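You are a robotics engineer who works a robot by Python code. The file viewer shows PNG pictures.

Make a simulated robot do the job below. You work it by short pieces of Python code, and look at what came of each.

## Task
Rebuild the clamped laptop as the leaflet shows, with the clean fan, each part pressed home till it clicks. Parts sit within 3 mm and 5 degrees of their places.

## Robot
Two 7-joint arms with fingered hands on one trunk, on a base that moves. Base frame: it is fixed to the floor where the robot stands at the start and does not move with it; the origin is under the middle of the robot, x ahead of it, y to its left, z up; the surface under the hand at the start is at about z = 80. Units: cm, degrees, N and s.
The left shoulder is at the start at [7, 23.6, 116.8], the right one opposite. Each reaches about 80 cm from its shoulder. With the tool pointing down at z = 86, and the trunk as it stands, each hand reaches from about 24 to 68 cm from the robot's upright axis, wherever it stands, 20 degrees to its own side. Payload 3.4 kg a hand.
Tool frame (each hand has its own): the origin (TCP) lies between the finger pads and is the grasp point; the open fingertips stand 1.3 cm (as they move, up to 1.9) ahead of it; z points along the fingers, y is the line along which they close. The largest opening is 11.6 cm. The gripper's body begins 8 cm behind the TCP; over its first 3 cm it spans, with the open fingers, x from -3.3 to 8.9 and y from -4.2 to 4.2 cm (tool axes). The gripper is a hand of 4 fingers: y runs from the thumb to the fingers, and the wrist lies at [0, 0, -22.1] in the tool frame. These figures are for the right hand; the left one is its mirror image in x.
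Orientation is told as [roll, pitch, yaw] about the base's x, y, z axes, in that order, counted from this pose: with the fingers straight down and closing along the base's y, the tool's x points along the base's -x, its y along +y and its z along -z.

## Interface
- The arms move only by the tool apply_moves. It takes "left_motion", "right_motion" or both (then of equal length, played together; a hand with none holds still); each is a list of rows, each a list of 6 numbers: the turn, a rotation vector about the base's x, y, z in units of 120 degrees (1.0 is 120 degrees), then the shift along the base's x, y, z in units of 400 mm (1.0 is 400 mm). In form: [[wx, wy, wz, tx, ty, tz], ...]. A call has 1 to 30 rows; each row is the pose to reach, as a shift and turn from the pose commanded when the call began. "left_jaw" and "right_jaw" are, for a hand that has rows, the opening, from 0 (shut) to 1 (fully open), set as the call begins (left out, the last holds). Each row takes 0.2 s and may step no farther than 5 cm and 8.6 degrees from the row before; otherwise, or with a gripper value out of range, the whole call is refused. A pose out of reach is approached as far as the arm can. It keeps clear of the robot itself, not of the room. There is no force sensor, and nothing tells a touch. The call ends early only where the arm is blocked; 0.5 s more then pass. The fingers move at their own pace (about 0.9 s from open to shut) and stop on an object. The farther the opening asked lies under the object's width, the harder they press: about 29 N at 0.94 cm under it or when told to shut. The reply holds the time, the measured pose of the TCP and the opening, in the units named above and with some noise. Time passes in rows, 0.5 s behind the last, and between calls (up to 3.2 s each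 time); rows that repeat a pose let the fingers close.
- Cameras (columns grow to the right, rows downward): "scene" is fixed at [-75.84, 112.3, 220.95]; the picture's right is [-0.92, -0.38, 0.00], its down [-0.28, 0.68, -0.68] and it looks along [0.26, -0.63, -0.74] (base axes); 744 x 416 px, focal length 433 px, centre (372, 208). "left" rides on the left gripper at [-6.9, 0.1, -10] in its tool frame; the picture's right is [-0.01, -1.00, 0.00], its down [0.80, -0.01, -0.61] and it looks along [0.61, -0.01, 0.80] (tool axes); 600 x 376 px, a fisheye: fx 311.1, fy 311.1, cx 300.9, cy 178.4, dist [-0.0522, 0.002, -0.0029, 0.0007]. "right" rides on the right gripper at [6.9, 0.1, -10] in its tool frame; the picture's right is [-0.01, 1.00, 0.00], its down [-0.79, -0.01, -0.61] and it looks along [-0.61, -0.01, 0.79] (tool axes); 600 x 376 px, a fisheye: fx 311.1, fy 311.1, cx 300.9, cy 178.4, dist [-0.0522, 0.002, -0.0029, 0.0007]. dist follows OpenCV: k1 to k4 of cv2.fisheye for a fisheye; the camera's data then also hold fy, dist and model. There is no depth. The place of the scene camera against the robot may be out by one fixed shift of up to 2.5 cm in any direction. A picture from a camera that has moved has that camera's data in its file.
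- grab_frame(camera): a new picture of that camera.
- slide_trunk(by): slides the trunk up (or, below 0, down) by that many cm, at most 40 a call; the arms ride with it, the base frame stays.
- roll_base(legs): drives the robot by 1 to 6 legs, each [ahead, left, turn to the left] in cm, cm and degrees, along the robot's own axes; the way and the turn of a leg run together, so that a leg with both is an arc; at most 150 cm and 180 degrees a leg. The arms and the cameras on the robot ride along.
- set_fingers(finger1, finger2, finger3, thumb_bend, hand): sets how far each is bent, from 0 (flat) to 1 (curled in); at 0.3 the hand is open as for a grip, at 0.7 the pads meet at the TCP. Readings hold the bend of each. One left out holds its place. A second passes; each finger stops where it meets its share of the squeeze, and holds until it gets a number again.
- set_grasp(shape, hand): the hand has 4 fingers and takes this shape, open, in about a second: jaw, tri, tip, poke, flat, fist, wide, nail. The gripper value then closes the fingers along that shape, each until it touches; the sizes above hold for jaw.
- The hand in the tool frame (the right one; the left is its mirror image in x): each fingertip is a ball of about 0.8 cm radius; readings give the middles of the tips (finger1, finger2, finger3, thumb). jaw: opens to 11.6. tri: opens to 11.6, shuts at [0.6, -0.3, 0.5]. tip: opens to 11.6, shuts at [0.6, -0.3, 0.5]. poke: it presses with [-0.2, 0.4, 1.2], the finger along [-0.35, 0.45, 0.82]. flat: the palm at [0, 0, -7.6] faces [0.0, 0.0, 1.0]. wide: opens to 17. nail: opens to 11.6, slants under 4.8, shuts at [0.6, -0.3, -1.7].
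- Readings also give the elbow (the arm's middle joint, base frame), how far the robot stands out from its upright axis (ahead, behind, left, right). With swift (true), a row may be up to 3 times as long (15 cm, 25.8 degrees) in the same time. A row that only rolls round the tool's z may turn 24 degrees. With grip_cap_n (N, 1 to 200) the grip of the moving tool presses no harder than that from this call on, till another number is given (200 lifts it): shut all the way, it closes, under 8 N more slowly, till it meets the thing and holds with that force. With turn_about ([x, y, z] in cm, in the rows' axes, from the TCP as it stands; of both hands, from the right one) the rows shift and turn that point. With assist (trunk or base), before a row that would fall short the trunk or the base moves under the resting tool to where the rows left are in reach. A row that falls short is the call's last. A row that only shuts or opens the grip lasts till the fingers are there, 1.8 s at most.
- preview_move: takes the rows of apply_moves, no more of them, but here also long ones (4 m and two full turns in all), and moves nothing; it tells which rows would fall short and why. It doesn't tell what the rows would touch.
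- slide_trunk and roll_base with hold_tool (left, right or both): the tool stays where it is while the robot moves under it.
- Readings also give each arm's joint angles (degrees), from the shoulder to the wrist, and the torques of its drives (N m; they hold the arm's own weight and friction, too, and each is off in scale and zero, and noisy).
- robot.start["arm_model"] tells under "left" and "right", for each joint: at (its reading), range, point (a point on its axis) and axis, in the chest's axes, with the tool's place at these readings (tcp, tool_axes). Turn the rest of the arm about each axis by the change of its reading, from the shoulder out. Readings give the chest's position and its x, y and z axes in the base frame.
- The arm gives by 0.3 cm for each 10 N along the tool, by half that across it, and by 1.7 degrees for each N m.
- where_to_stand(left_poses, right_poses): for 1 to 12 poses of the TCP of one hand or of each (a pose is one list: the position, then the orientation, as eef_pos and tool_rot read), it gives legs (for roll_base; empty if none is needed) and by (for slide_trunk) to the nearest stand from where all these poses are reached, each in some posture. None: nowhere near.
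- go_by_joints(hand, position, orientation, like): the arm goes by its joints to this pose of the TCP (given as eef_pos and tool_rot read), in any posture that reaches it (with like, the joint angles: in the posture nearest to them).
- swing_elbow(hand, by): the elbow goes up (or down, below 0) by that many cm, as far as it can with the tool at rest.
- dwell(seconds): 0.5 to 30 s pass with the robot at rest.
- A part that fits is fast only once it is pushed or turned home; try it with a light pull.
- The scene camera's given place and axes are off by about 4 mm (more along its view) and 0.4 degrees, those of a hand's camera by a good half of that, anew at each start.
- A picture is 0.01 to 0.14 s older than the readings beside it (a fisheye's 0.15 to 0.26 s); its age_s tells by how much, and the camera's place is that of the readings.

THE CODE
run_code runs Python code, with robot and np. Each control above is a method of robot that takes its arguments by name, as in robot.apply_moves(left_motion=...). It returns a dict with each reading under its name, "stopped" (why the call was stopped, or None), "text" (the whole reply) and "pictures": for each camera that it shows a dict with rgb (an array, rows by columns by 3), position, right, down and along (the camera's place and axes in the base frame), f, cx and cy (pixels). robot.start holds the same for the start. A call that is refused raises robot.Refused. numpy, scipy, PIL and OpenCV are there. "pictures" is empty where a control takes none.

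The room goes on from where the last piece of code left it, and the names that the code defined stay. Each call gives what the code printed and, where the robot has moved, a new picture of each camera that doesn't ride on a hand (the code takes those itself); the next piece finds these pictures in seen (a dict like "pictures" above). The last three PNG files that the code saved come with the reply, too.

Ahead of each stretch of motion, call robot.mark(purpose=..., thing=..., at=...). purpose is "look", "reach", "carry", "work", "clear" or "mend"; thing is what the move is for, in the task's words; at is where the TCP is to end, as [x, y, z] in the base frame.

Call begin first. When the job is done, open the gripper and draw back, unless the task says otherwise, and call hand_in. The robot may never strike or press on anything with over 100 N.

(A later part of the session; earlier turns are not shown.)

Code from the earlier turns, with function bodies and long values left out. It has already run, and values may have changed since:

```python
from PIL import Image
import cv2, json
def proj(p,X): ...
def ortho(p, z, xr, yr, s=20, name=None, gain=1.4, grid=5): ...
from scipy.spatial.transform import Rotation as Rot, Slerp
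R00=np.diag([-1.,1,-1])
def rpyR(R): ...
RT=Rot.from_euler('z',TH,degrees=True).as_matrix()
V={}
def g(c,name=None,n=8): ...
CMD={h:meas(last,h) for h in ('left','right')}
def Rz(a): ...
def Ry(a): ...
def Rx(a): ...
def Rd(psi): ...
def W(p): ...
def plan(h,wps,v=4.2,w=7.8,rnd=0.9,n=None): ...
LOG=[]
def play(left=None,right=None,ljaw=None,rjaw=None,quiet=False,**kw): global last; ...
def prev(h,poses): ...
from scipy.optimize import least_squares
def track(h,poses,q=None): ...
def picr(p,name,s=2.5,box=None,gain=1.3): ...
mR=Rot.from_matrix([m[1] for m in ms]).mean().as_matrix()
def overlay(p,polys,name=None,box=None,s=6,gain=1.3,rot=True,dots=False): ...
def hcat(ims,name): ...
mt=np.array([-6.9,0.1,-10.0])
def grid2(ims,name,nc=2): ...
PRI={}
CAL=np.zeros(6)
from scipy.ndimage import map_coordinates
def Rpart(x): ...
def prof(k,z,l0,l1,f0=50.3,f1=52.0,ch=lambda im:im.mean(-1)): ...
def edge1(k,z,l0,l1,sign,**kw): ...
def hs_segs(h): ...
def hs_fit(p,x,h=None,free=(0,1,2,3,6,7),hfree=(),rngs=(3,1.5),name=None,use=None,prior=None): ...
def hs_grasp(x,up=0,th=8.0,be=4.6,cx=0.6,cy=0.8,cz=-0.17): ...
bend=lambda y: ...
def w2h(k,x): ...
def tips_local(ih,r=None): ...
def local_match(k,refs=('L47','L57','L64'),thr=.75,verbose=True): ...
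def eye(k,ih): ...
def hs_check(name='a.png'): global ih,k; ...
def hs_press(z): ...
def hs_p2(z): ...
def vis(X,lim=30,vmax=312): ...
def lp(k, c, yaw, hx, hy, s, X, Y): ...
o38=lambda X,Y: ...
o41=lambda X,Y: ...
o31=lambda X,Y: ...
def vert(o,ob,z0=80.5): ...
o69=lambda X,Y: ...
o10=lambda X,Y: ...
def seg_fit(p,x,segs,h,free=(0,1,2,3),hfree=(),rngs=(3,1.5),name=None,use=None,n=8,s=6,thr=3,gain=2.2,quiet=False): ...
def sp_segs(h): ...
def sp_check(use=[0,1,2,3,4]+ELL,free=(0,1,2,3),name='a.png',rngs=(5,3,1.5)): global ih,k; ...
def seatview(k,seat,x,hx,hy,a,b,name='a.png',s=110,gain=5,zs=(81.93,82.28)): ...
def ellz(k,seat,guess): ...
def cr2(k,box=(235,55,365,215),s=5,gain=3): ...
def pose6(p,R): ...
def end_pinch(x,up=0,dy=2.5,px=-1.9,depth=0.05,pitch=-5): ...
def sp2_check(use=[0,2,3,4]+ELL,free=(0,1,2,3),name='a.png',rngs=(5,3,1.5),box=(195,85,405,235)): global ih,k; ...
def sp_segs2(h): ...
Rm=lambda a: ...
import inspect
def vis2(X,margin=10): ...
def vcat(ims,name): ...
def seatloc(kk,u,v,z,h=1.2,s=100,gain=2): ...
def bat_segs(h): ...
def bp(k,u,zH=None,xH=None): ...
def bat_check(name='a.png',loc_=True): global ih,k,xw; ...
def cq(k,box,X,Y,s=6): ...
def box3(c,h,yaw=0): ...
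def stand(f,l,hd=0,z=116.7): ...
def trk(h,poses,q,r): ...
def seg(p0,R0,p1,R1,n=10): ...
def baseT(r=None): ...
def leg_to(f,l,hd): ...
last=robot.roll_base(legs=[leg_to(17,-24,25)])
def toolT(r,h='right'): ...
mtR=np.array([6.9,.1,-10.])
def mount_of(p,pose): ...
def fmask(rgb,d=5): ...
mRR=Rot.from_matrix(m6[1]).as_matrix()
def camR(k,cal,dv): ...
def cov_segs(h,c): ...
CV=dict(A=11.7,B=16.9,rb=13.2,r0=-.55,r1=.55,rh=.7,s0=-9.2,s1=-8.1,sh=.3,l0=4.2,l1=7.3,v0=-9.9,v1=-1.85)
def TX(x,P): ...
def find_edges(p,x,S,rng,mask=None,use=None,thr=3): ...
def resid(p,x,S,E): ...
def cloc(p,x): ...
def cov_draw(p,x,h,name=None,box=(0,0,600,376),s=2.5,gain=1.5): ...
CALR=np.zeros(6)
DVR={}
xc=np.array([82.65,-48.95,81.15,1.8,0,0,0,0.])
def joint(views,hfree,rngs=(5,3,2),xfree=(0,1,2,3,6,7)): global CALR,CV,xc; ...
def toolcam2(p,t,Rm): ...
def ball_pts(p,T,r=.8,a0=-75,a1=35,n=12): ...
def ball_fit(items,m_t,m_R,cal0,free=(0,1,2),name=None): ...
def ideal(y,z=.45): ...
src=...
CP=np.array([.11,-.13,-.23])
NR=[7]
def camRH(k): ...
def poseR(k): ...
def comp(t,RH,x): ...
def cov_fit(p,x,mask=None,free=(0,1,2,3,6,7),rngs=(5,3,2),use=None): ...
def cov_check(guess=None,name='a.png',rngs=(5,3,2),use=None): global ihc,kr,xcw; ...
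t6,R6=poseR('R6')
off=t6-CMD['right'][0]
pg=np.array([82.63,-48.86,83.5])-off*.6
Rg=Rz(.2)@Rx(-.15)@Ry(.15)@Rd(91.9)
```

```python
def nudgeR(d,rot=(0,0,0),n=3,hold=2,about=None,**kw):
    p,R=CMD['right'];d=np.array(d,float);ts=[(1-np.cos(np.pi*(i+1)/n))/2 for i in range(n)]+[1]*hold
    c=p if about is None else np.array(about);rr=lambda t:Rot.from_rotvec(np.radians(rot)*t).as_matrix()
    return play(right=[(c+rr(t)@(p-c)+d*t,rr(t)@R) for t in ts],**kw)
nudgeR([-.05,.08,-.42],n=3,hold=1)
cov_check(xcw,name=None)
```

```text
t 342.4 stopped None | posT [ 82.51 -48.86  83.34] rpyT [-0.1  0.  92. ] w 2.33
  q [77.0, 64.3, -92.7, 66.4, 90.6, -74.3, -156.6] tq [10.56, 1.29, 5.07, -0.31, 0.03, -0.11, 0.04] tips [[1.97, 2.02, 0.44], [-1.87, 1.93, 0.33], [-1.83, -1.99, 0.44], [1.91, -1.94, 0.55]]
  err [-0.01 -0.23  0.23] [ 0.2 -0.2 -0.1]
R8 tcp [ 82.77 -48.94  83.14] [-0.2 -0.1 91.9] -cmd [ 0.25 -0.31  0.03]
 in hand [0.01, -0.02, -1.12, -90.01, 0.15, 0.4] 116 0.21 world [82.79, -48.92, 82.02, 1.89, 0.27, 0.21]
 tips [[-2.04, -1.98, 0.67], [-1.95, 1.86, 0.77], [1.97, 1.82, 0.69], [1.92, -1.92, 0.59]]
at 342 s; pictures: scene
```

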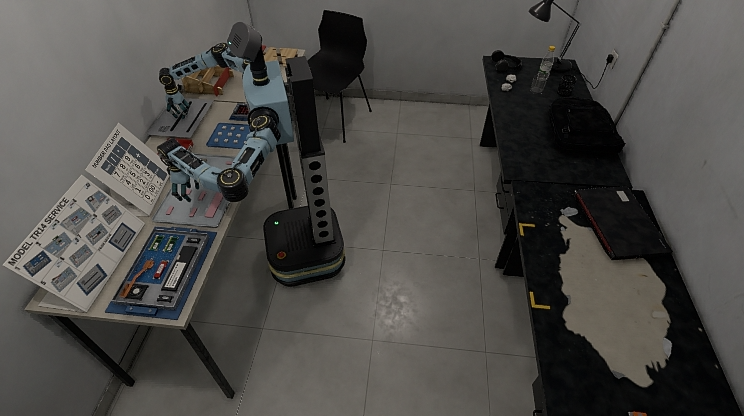

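```python
for kk in ('R6','R7','R8'):
    t,R=poseR(kk);RH=R@R00;x0=comp(-RH.T@t,RH.T,np.r_[xc[:6],0,0])
    x1,n,md=cov_fit(camRH(kk),x0,fmask(V[kk]['rgb'],3),free=(0,1,2,3));print(kk,np.round(t,2),np.round(x1,2).tolist(),n,md)
picr(V['R7'],'a.png',s=7,box=(220,70,380,220),gain=2);picr(V['R8'],'b.png',s=7,box=(220,70,380,220),gain=2)
for L in LOG[-3:]:print(L['right_joint torques'],L['right_joint angles'])
```

```text
R6 [ 82.85 -49.2   86.25] [0.28, 0.21, -4.2, -89.65, 0.0, 0.0, -0.3, 0.2] 134 0.21
R7 [ 82.72 -48.93  83.45] [0.15, 0.11, -1.58, -90.13, 0.0, 0.0, -0.19, 0.08] 133 0.24
R8 [ 82.77 -48.94  83.14] [0.0, -0.01, -1.13, -90.06, 0.0, 0.0, -0.11, 0.19] 119 0.23
[11.63, 0.9, 5.97, -0.38, -0.14, 0.09, 0.02] [80.8, 65.8, -92.4, 67.9, 90.7, -78.3, -156.2]
[11.44, 2.38, 5.64, -0.08, -0.19, 0.08, 0.09] [77.5, 64.4, -92.6, 66.3, 90.8, -74.9, -156.9]
[10.56, 1.29, 5.07, -0.31, 0.03, -0.11, 0.04] [77.0, 64.3, -92.7, 66.4, 90.6, -74.3, -156.6]
at 342 s; pictures: a.png, b.png
```

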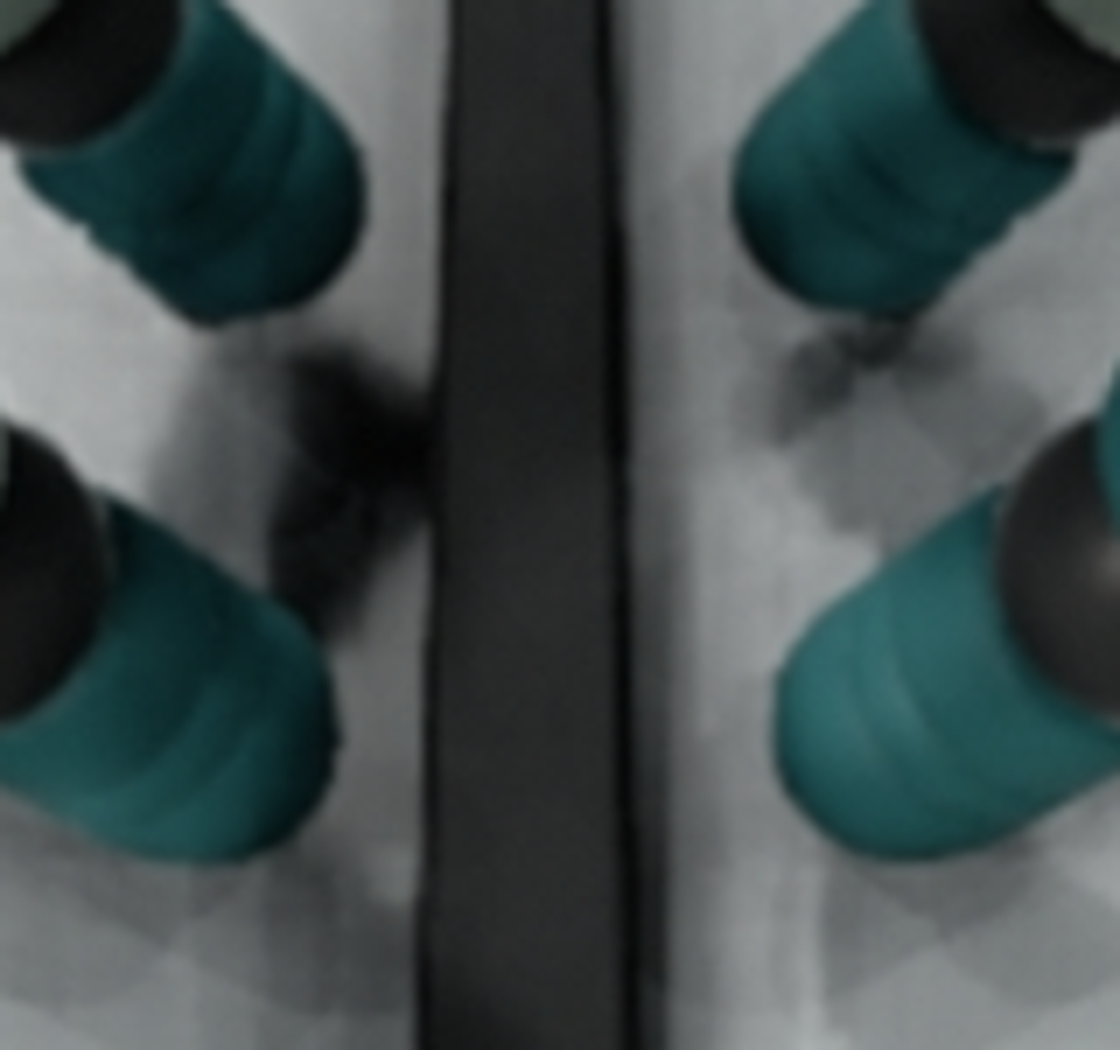

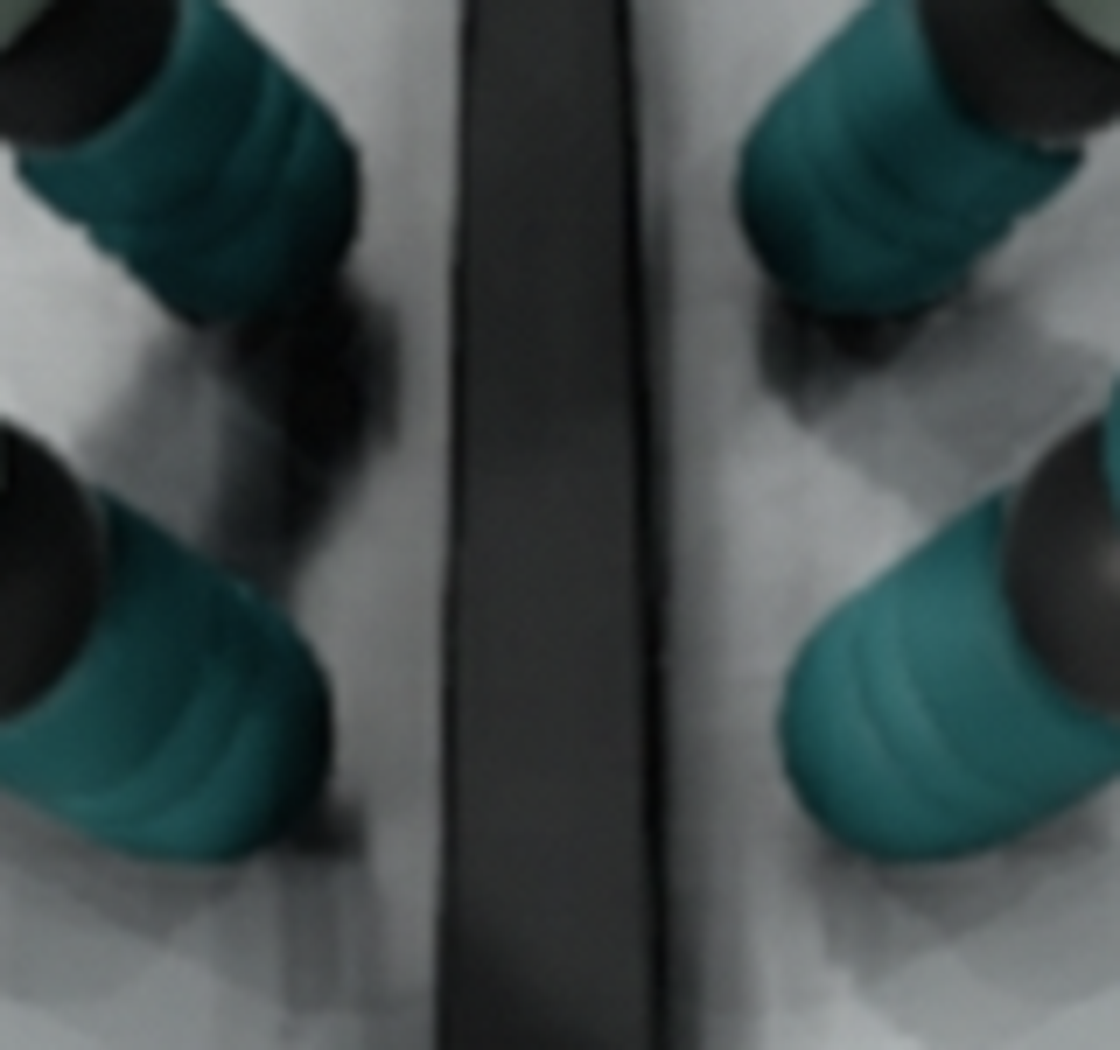

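```python
nudgeR([0,0,-.04],n=1,hold=2,rjaw=0,grip_cap_n=10)
cov_check(name=None,rngs=(3,2))
robot.mark(purpose="carry",thing="cover",at=W([46.8,44,85]))
nudgeR([0,0,1.5],n=3,hold=1)
cov_check(rngs=(8,5,3,2))
```

```text
t 344.0 stopped None | posT [ 82.68 -48.75  83.06] rpyT [ 0.3  0.  92.1] w 0.87
  q [77.0, 63.6, -92.6, 65.3, 90.8, -74.8, -157.1] tq [10.57, 1.43, 4.46, -0.28, -0.05, -0.29, 0.04] tips [[1.94, 1.37, 0.4], [-1.82, 1.35, 0.43], [-1.92, -0.87, 0.39], [1.86, -0.89, 0.41]]
  err [ 0.16 -0.12 -0.01] [ 0.1  0.2 -0. ]
R9 tcp [ 82.77 -48.84  83.21] [ 0.2 -0.1 92. ] -cmd [ 0.25 -0.21  0.13]
 in hand [0.06, -0.11, -1.08, -90.17, 0.06, 1.55] 56 0.15 world [82.87, -48.77, 82.12, 1.83, 0.11, 1.78]
 tips [[-1.49, -2.01, 0.64], [-1.48, 1.75, 0.61], [0.74, 1.86, 0.71], [0.77, -1.92, 0.7]]
t 345.1 stopped None | posT [ 82.58 -49.    84.35] rpyT [ 0.4  0.  92. ] w 0.81
  q [78.3, 64.7, -91.8, 66.9, 90.4, -76.8, -156.5] tq [13.31, 2.36, 6.47, 0.03, -0.14, -0.08, 0.07] tips [[1.94, 1.37, 0.4], [-1.82, 1.35, 0.43], [-1.92, -0.87, 0.39], [1.86, -0.89, 0.41]]
  err [ 0.06 -0.37 -0.22] [ 0.1  0.3 -0.1]
R10 tcp [ 82.68 -48.78  84.43] [ 0.3 -0.1 92. ] -cmd [ 0.16 -0.15 -0.14]
 in hand [-0.01, 0.21, -1.1, -90.45, 0.27, -1.92] 103 0.2 world [82.47, -48.79, 83.34, 1.53, 0.39, -1.67]
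 tips [[-1.12, -1.94, 0.75], [-1.14, 1.82, 0.7], [1.08, 1.94, 0.66], [1.13, -1.84, 0.66]]
at 345 s; pictures: scene, a.png
```

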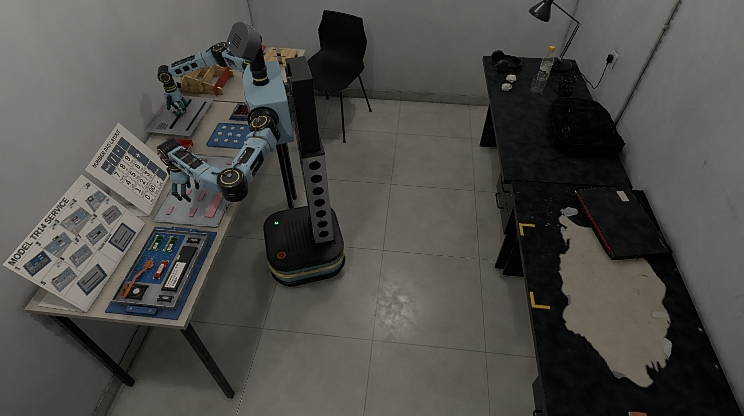

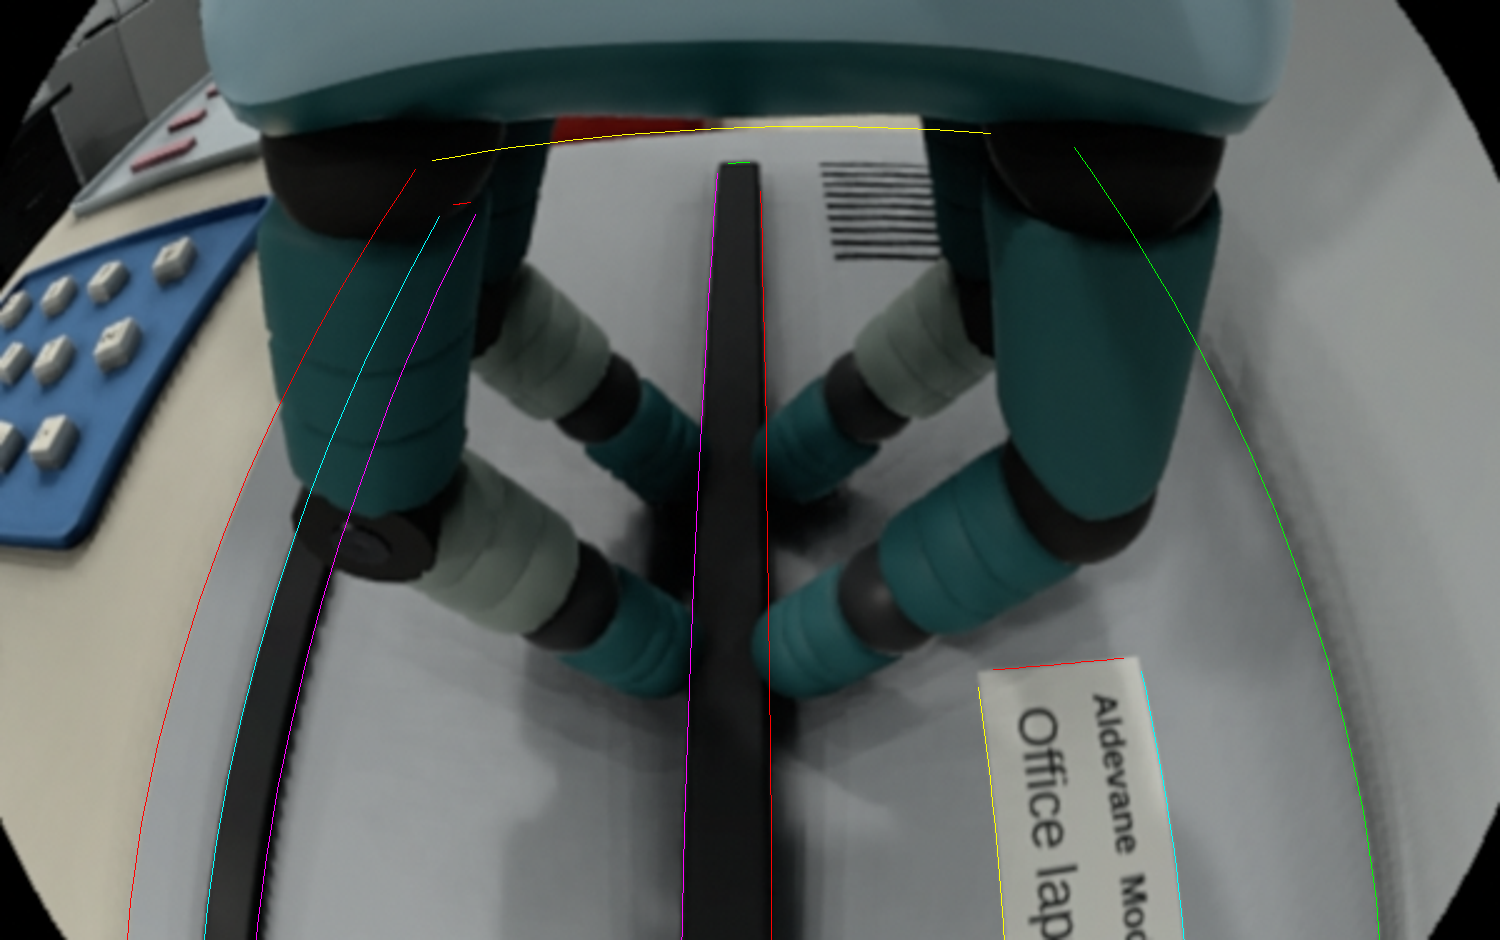

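```python
cov_check(rngs=(3,2),name=None)
p,R=CMD['right']
b=baseT();print(b)
BASE2=np.array([10,20.5]);shift=BASE2-b[:2]
tgt=np.array([46.8-shift[0],44-shift[1],89.5]);print(tgt)
Rl=Rd(92.05)
P=plan('right',[(p+[-1.5,0,5],R,1.6),([66,-40,90],Rl,3.2),([56,-20,90],Rl,3.6),(tgt,Rl,3.2)],rnd=1.4)
print(len(P),track('right',P));prev('right',P)
for i,(pp,_) in enumerate(P):
    print(np.round(pp,1),end=' ')
```

```text
R11 tcp [ 82.68 -48.78  84.43] [ 0.3 -0.1 92. ] -cmd [ 0.16 -0.15 -0.14]
 in hand [-0.01, 0.21, -1.1, -90.46, 0.27, -1.92] 102 0.19 world [82.47, -48.79, 83.34, 1.53, 0.39, -1.67]
 tips [[-1.12, -1.94, 0.74], [-1.14, 1.82, 0.7], [1.08, 1.94, 0.66], [1.13, -1.84, 0.66]]
[ 16.67018182 -24.11932914  23.3       ]
[53.47018182 -0.61932914 89.5       ]
24 (array([ 82.3,   2.4, -90.7,  80.9,  82.6, -87.9, -80.1]), np.float64(0.0))
every row is in reach
right fingertips at the last pose, as now bent (base frame): [[51.3, 10.0, 89.0], [50.3, 13.6, 89.0], [52.5, 14.3, 89.0], [53.6, 10.6, 89.0]]
[ 82.4 -48.6  84.8] [ 82.2 -48.6  85.7] [ 81.8 -48.6  87. ] [ 81.1 -48.5  88.4] [ 79.7 -47.8  89.3] [ 77.5 -46.6  89.7] [ 74.7 -45.   89.8] [ 72.  -43.4  89.8] [ 69.2 -41.8  89.9] [ 66.8 -39.8  90. ] [ 64.7 -37.3  90. ] [ 63.1 -34.2  90. ] [ 61.5 -31.   90. ] [ 59.9 -27.8  90. ] [ 58.3 -24.6  90. ] [ 56.9 -21.4  90. ] [ 55.9 -18.2  89.9] [ 55.4 -15.1  89.9] [ 54.9 -11.9  89.8] [54.5 -8.8 89.7] [54.1 -5.6 89.6] [53.8 -2.9 89.6] [53.5 -1.2 89.5] [53.5 -0.6 89.5]
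at 345 s; pictures: scene
```

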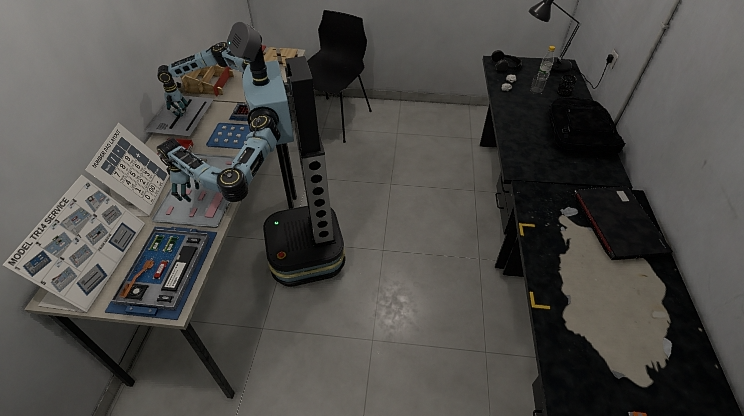

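```python
P=plan('right',[(p+[-1.5,0,4],R,1.8),([73,-46,90],Rl,3.0)],rnd=1.2)
play(right=P+[P[-1]])
cov_check(rngs=(8,5,3,2))
```

```text
t 347.5 stopped None | posT [ 73.1  -46.08  89.9 ] rpyT [ 0.1  0.1 92. ] w 0.0
  q [81.3, 82.0, -88.7, 102.2, 87.2, -83.1, -138.4] tq [8.31, 0.7, 6.45, 0.04, -0.1, 0.03, 0.05] tips [[1.89, 0.89, 0.32], [-1.86, 0.86, 0.43], [-1.86, -0.47, 0.37], [1.94, -0.49, 0.37]]
  err [ 0.1  -0.08 -0.1 ] [-0.1  0.1 -0.1]
R12 tcp [ 73.07 -46.21  89.91] [-0.1 -0.  92. ] -cmd [ 0.07 -0.21 -0.09]
 in hand [2.07, 0.14, -1.91, -92.2, -2.15, -3.76] 30 0.13 world [72.86, -44.14, 88.0, -0.24, -2.13, -3.87]
 tips [[-0.51, -4.05, 1.48], [-0.62, -0.3, 1.51], [0.71, -0.25, 1.49], [0.87, -4.04, 1.34]]
at 347 s; pictures: scene, a.png
```

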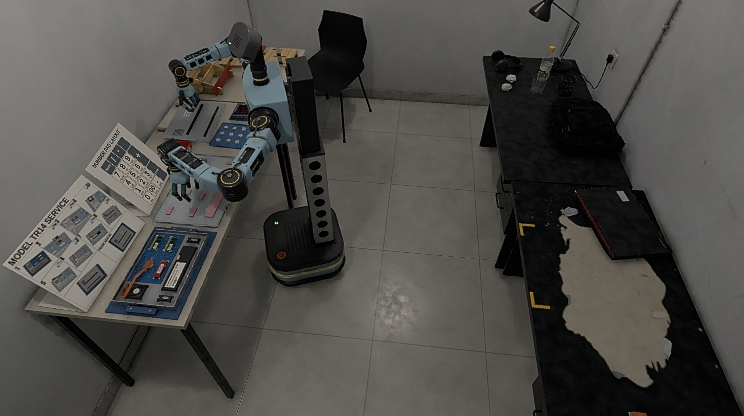

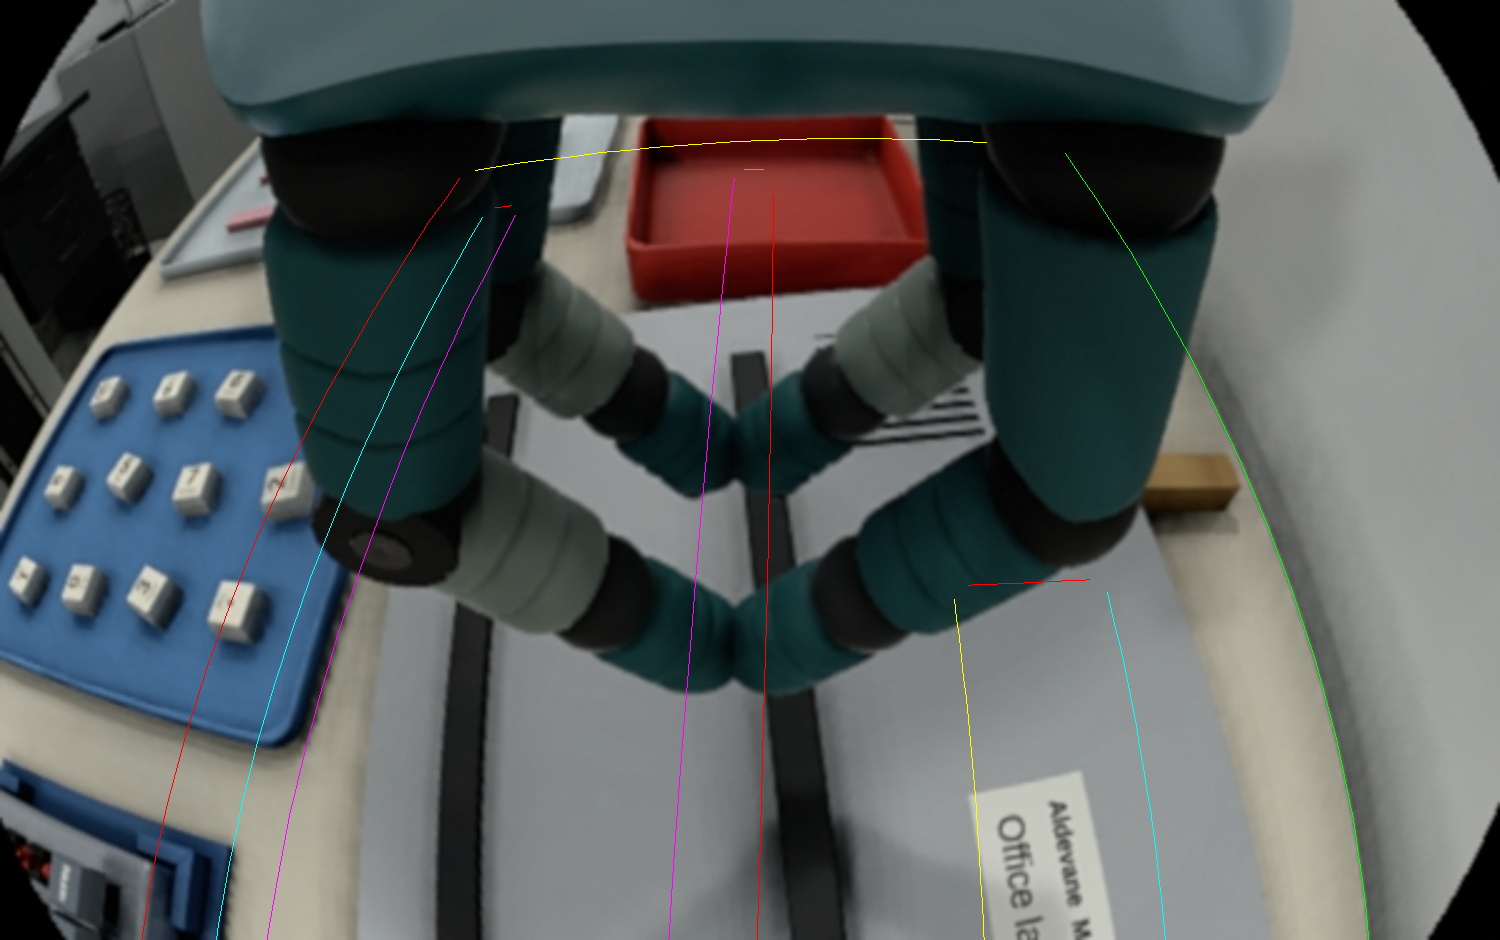

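```python
g('right','R13');picr(V['R13'],'a.png',gain=1.5)
ps=g('scene','S4')
A=Image.fromarray(np.clip(V['S4']['rgb']*1.7,0,255).astype(np.uint8)).crop((140,70,260,170)).resize((840,700),Image.BICUBIC)
B=Image.fromarray(np.clip(V['S3']['rgb']*1.7,0,255).astype(np.uint8)).crop((140,70,260,170)).resize((840,700),Image.BICUBIC)
hcat([B,A],'b.png')
ortho(camR('R13',CALR,np.zeros(6)),81.8,(55,97),(-60,-22),s=25,name='c.png',grid=5)
```

```text
at 347 s; pictures: a.png, b.png, c.png
```

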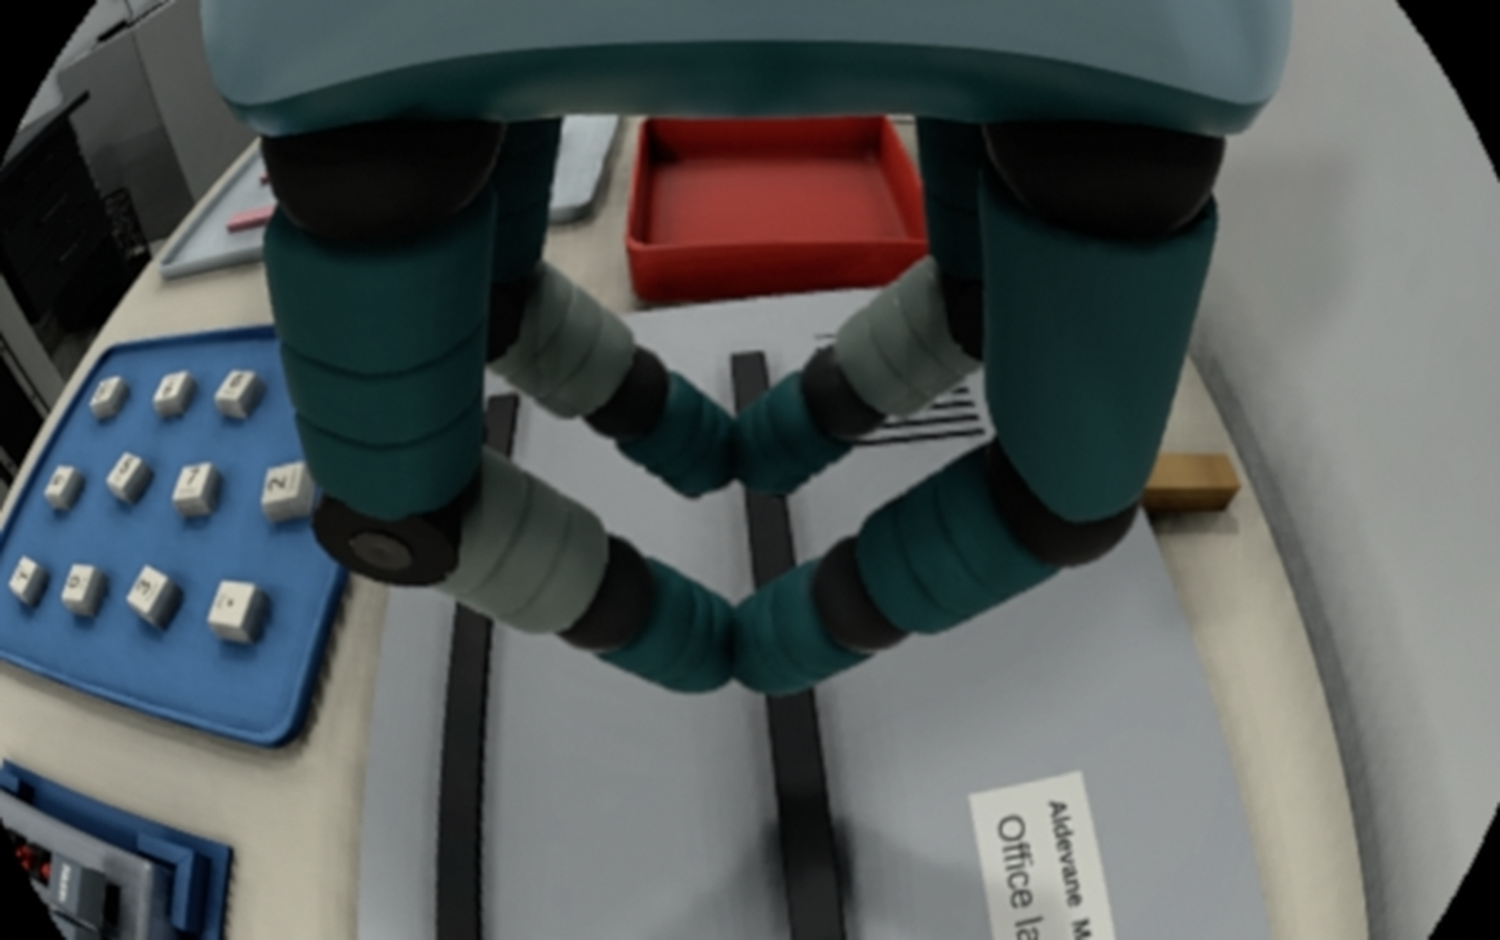

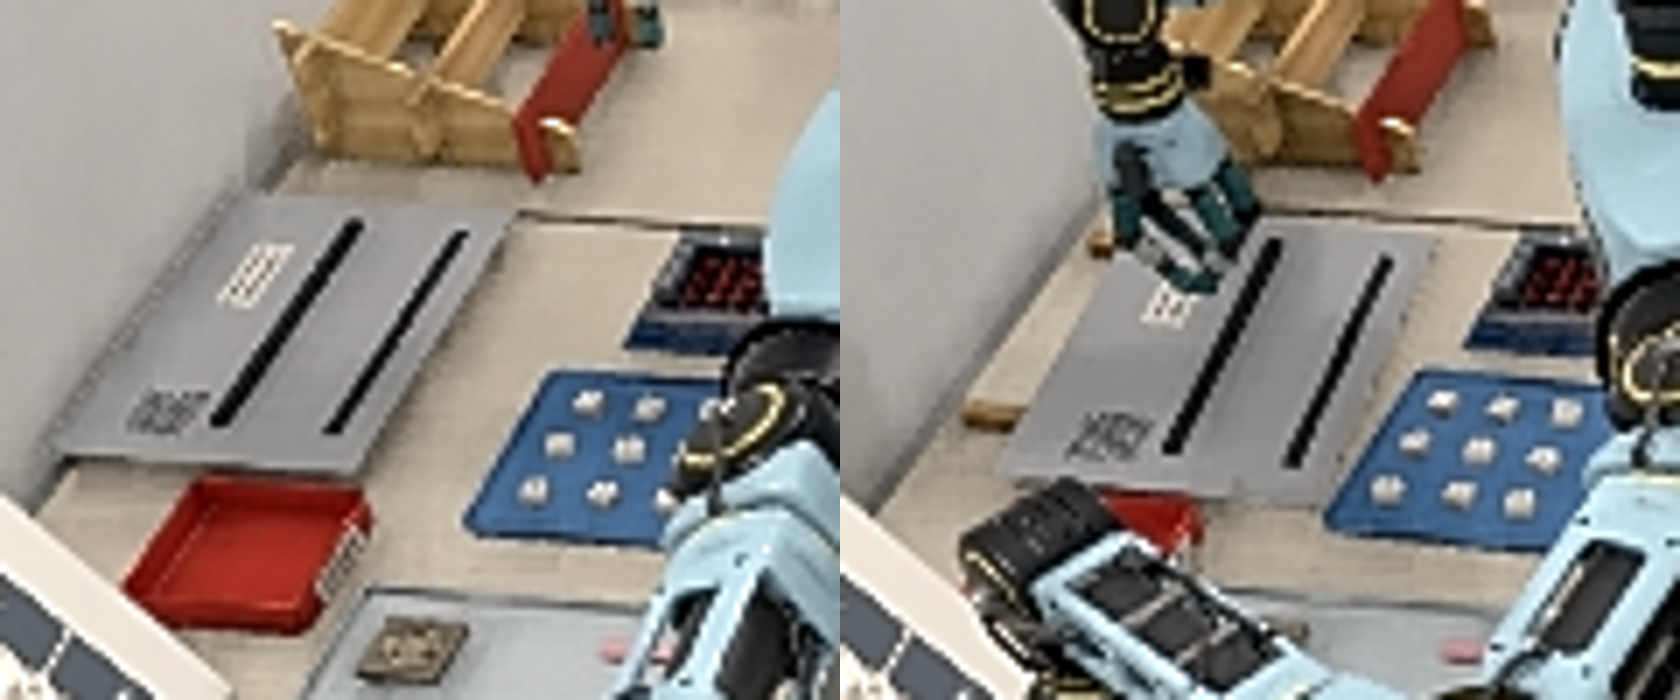

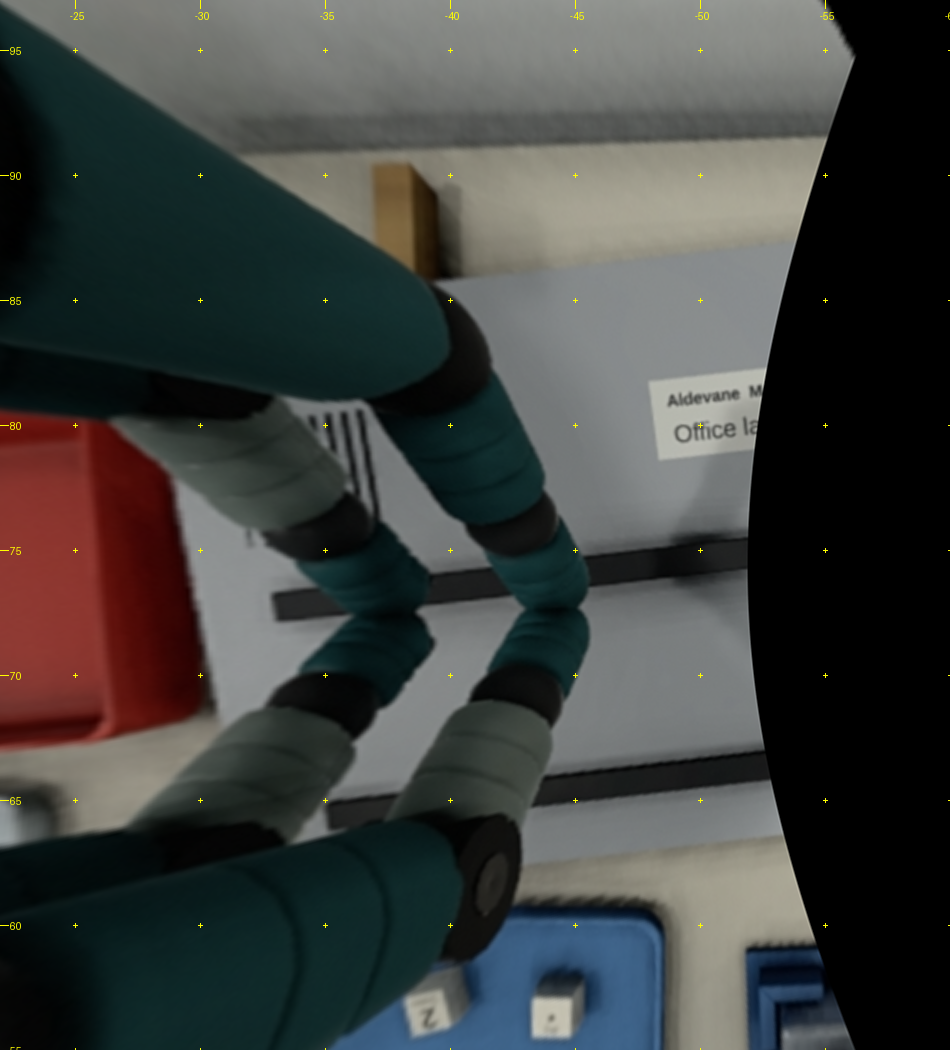

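```python
print(set(L.get('left_shape') for L in LOG))
p13=camR('R13',CALR,np.zeros(6));m13=fmask(V['R13']['rgb'],3)
best=None
for z in (81.3,81.9):
  for ry in (0,-4,-8):
    x0=np.array([74.3,-46.6,z,6.5,0,0,0,ry]);x1,n,md=cov_fit(p13,x0,m13,rngs=(10,6,3,2));print(np.round(x1,2).tolist(),n,md)
    if best is None or n/md>best[0]:best=(n/md,x1)
xc2=best[1];cov_draw(p13,xc2,CV,'a.png')
hcat([ortho(camR(kk,CALR,np.zeros(6)),83.0,(62,86),(-36,-12),s=22,grid=5) for kk in ('R1','R5','R13')],'b.png')
# creep during the first lift
for kk in ('R8','R9','R10'):
    x1,n,md=cov_fit(camRH(kk),np.array([0,.15,-1.1,-90.3,0,0,0,-.8]),fmask(V[kk]['rgb'],3),rngs=(8,5,3,2));print(kk,np.round(x1,2).tolist(),n,md)
```

```text
{'nail', 'fingers', 'jaw'}
[74.26, -46.96, 82.13, 6.61, 0.0, 0.0, 0.1, -3.46] 102 0.17
[74.26, -46.96, 82.13, 6.61, 0.0, 0.0, 0.1, -3.46] 102 0.17
[74.26, -46.96, 82.13, 6.61, 0.0, 0.0, 0.1, -3.46] 102 0.17
[74.26, -46.96, 82.13, 6.61, 0.0, 0.0, 0.1, -3.46] 102 0.17
[74.26, -46.96, 82.13, 6.61, 0.0, 0.0, 0.1, -3.46] 102 0.17
[74.26, -46.96, 82.13, 6.61, 0.0, 0.0, 0.1, -3.46] 102 0.17
R8 [0.01, -0.02, -1.12, -90.01, 0.0, 0.0, 0.15, 0.4] 116 0.21
R9 [-0.01, 0.22, -1.06, -90.2, 0.0, 0.0, 0.1, 0.01] 102 0.22
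R10 [-0.01, 0.21, -1.1, -90.45, 0.0, 0.0, 0.27, -1.92] 103 0.2
at 347 s; pictures: a.png, b.png
```

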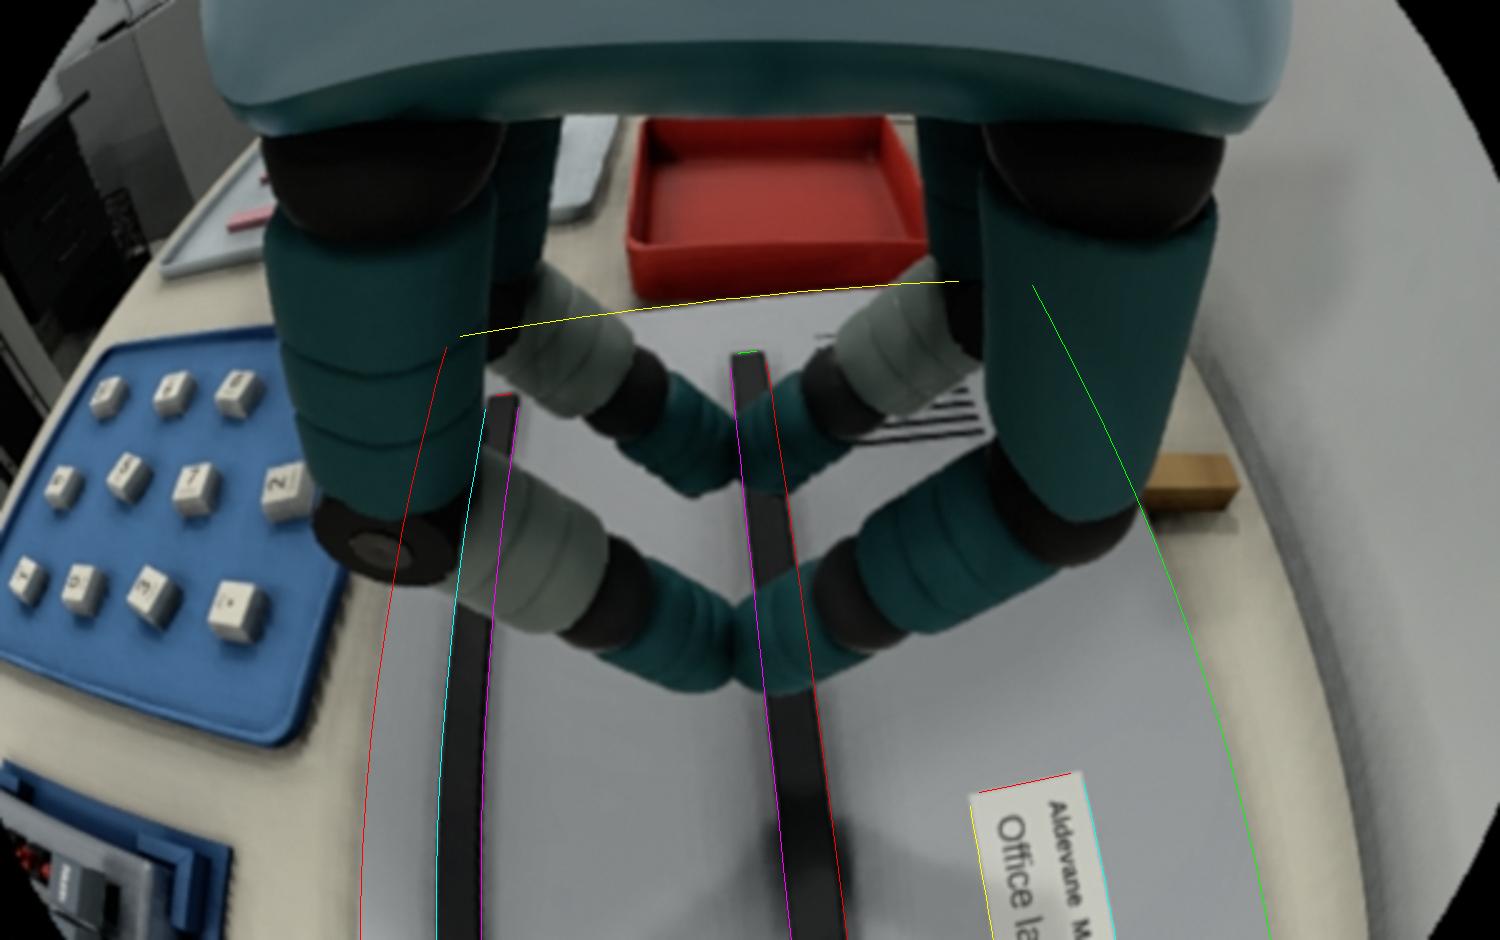

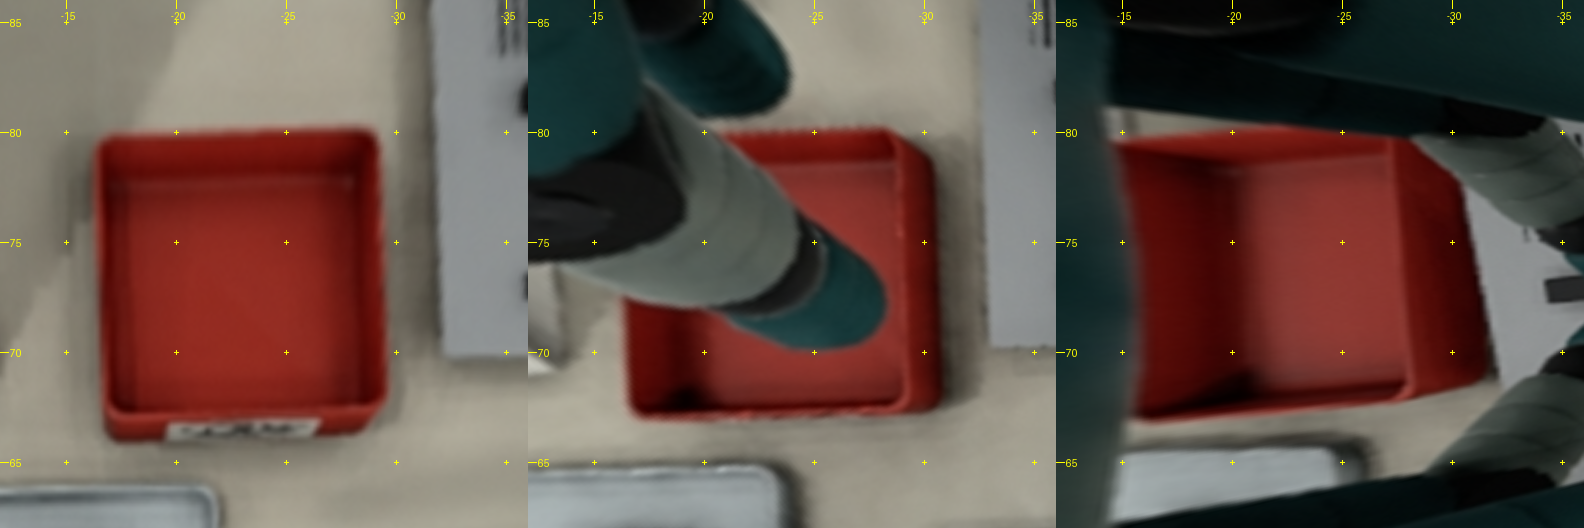

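```python
for L in LOG:
    if L.get('left_shape')=='nail':print(L['t'],np.round(RT.T@np.array(L['left_eef_pos']),2),L['left_width'],L['left_fingertips'],L['left_joint torques'][:3])
for n in range(5,20):print(n,np.round(PRI['L%d'%n][0],2),end='; ')
grid2([Image.fromarray(np.clip(V['L%d'%n]['rgb']*1.5,0,255).astype(np.uint8)).rotate(180) for n in range(5,14)],'a.png',nc=3)
```

```text
18.1 [57.54 -5.04 86.22] 4.21 [[-1.87, 2.55, -1.47], [1.87, 2.61, -1.52], [1.86, -2.62, -1.39], [-1.92, -2.68, -1.5]] [17.42, -0.32, 4.22]
19.5 [57.17 -5.54 79.85] 4.2 [[-1.87, 2.73, -1.46], [1.91, 2.66, -1.53], [1.89, -2.64, -1.57], [-1.92, -2.68, -1.5]] [16.86, -1.52, 3.53]
20.2 [57.24 -5.63 79.88] 4.18 [[-1.87, 2.73, -1.46], [1.91, 2.66, -1.53], [1.89, -2.64, -1.57], [-1.92, -2.68, -1.5]] [14.66, -0.86, 3.06]
21.0 [57.17 -5.69 79.64] 2.39 [[-1.87, 2.03, -1.64], [1.89, 2.01, -1.72], [1.85, -2.14, -1.68], [-1.86, -1.96, -1.66]] [17.26, -1.77, 3.63]
22.9 [57.27 -5.7  82.83] 0.01 [[-1.92, 0.68, -1.83], [1.93, 0.61, -1.75], [1.89, -0.53, -1.76], [-1.85, -0.57, -1.74]] [17.69, -1.7, 3.76]
25.0 [57.43 -5.87 79.79] 3.88 [[-1.9, 2.66, -1.59], [1.88, 2.62, -1.62], [1.93, -2.58, -1.6], [-1.87, -2.54, -1.58]] [14.95, -0.05, 3.3]
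26.3 [57.46 -5.79 79.54] 1.87 [[-1.89, 1.84, -1.72], [1.84, 1.85, -1.7], [1.98, -1.67, -1.8], [-1.87, -1.76, -1.75]] [14.29, -0.77, 3.22]
27.5 [57.48 -5.85 80.81] 1.89 [[-1.89, 1.84, -1.72], [1.84, 1.85, -1.7], [1.98, -1.67, -1.8], [-1.87, -1.76, -1.75]] [18.23, -1.2, 4.04]
31.7 [54.47 33.69 82.85] 1.82 [[-1.89, 1.84, -1.72], [1.84, 1.85, -1.7], [1.92, -1.69, -1.61], [-1.87, -1.76, -1.75]] [12.6, 3.67, 4.17]
32.7 [54.81 33.42 82.11] 1.82 [[-1.89, 1.84, -1.72], [1.84, 1.85, -1.7], [1.92, -1.69, -1.61], [-1.87, -1.76, -1.75]] [11.76, 4.26, 4.0]
33.6 [54.63 33.44 81.8 ] 1.82 [[-1.89, 1.84, -1.72], [1.84, 1.85, -1.7], [1.92, -1.69, -1.61], [-1.87, -1.76, -1.75]] [12.29, 3.2, 3.93]
34.8 [54.72 33.75 81.6 ] 1.85 [[-1.89, 1.84, -1.72], [1.88, 1.75, -1.83], [1.85, -1.73, -1.88], [-1.88, -1.68, -1.78]] [9.99, 3.94, 2.97]
35.7 [54.75 33.52 81.34] 1.88 [[-1.93, 1.71, -1.77], [1.97, 1.66, -1.7], [1.85, -1.73, -1.88], [-1.88, -1.68, -1.78]] [5.59, 2.68, 1.45]
37.1 [54.85 33.67 81.92] 1.09 [[-1.93, 1.17, -1.96], [1.88, 1.2, -2.02], [1.86, -1.23, -2.03], [-1.87, -1.13, -1.91]] [12.12, 4.14, 4.47]
43.0 [ 41.7  -13.07  83.3 ] 4.04 [[-1.87, 2.65, -1.53], [1.88, 2.61, -1.55], [1.91, -2.56, -1.6], [-1.85, -2.67, -1.49]] [14.19, -1.56, 3.99]
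44.3 [ 41.56 -12.5   80.24] 4.05 [[-1.87, 2.65, -1.53], [1.88, 2.61, -1.55], [1.91, -2.56, -1.6], [-1.85, -2.67, -1.49]] [12.66, -2.1, 3.65]
45.8 [ 41.46 -12.75  80.01] 2.19 [[-1.87, 1.96, -1.65], [1.88, 1.74, -1.9], [1.87, -1.96, -1.83], [-1.88, -1.71, -1.83]] [12.72, -1.42, 3.38]
47.7 [ 41.35 -12.81  81.  ] 1.96 [[-1.85, 1.68, -1.85], [1.91, 1.73, -1.8], [1.88, -1.7, -1.79], [-1.92, -1.68, -1.77]] [13.73, -2.44, 4.13]
53.6 [48.82 33.57 82.42] 1.89 [[-1.85, 1.68, -1.85], [1.91, 1.73, -1.8], [1.88, -1.7, -1.79], [-1.92, -1.68, -1.77]] [9.92, 4.31, 4.6]
55.0 [48.89 33.17 81.77] 1.89 [[-1.85, 1.68, -1.85], [1.91, 1.73, -1.8], [1.88, -1.7, -1.79], [-1.92, -1.68, -1.77]] [9.7, 2.77, 4.03]
56.3 [48.91 33.29 81.52] 1.9 [[-1.85, 1.68, -1.85], [1.91, 1.73, -1.8], [1.88, -1.7, -1.79], [-1.92, -1.68, -1.77]] [8.61, 2.81, 3.16]
57.2 [48.77 33.42 81.35] 2.09 [[-1.93, 1.79, -1.92], [1.92, 1.72, -1.89], [1.93, -1.72, -1.94], [-1.88, -1.71, -1.92]] [3.35, 1.19, 0.7]
58.1 [48.76 33.29 81.47] 1.92 [[-1.87, 1.63, -1.76], [1.87, 1.75, -1.78], [1.88, -1.65, -1.83], [-1.96, -1.67, -1.76]] [12.73, 3.78, 5.14]
58.9 [48.87 33.26 81.56] 2.84 [[-1.94, 2.25, -1.84], [1.92, 2.26, -1.84], [1.92, -2.23, -1.75], [-1.8, -2.2, -1.67]] [10.27, 3.09, 3.95]
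65.0 [ 50.8  -13.    82.97] 3.36 [[-1.98, 2.41, -1.74], [1.87, 2.35, -1.73], [1.89, -2.57, -1.72], [-1.9, -2.47, -1.7]] [16.45, -0.99, 3.96]
66.5 [ 50.94 -12.82  79.62] 3.27 [[-1.98, 2.41, -1.74], [1.87, 2.35, -1.73], [1.91, -2.35, -1.73], [-1.9, -2.47, -1.7]] [14.52, -1.1, 3.23]
67.9 [ 50.91 -12.82  79.61] 1.8 [[-1.88, 1.55, -1.88], [1.86, 1.44, -1.88], [1.89, -1.63, -1.88], [-1.9, -1.52, -1.9]] [14.84, -1.7, 2.96]
69.3 [ 50.75 -13.04  81.72] 1.46 [[-1.9, 1.37, -1.87], [1.99, 1.37, -1.9], [1.92, -1.56, -1.83], [-1.88, -1.45, -1.82]] [15.44, -1.64, 4.08]
70.4 [ 50.89 -12.97  80.02] 1.45 [[-1.9, 1.37, -1.87], [1.94, 1.34, -1.91], [1.92, -1.56, -1.83], [-1.88, -1.45, -1.82]] [13.63, -1.34, 3.1]
73.1 [ 50.93 -12.81  83.92] 3.6 [[-1.86, 2.53, -1.71], [1.94, 2.5, -1.74], [1.83, -2.48, -1.72], [-1.94, -2.63, -1.56]] [16.67, -1.43, 4.25]
5 [46.   -3.92 95.93]; 6 [57.64 -5.11 86.18]; 7 [57.07 -5.64 79.85]; 8 [57.07 -5.64 79.85]; 9 [57.12 -5.68 79.83]; 10 [57.08 -5.64 79.73]; 11 [57.14 -5.75 79.72]; 12 [57.29 -5.76 82.83]; 13 [57.29 -5.76 82.83]; 14 [57.41 -5.94 79.76]; 15 [57.41 -5.94 79.76]; 16 [57.39 -5.87 79.68]; 17 [57.39 -5.87 79.68]; 18 [57.46 -5.93 80.89]; 19 [54.4  33.69 82.85];
at 347 s; pictures: a.png
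```

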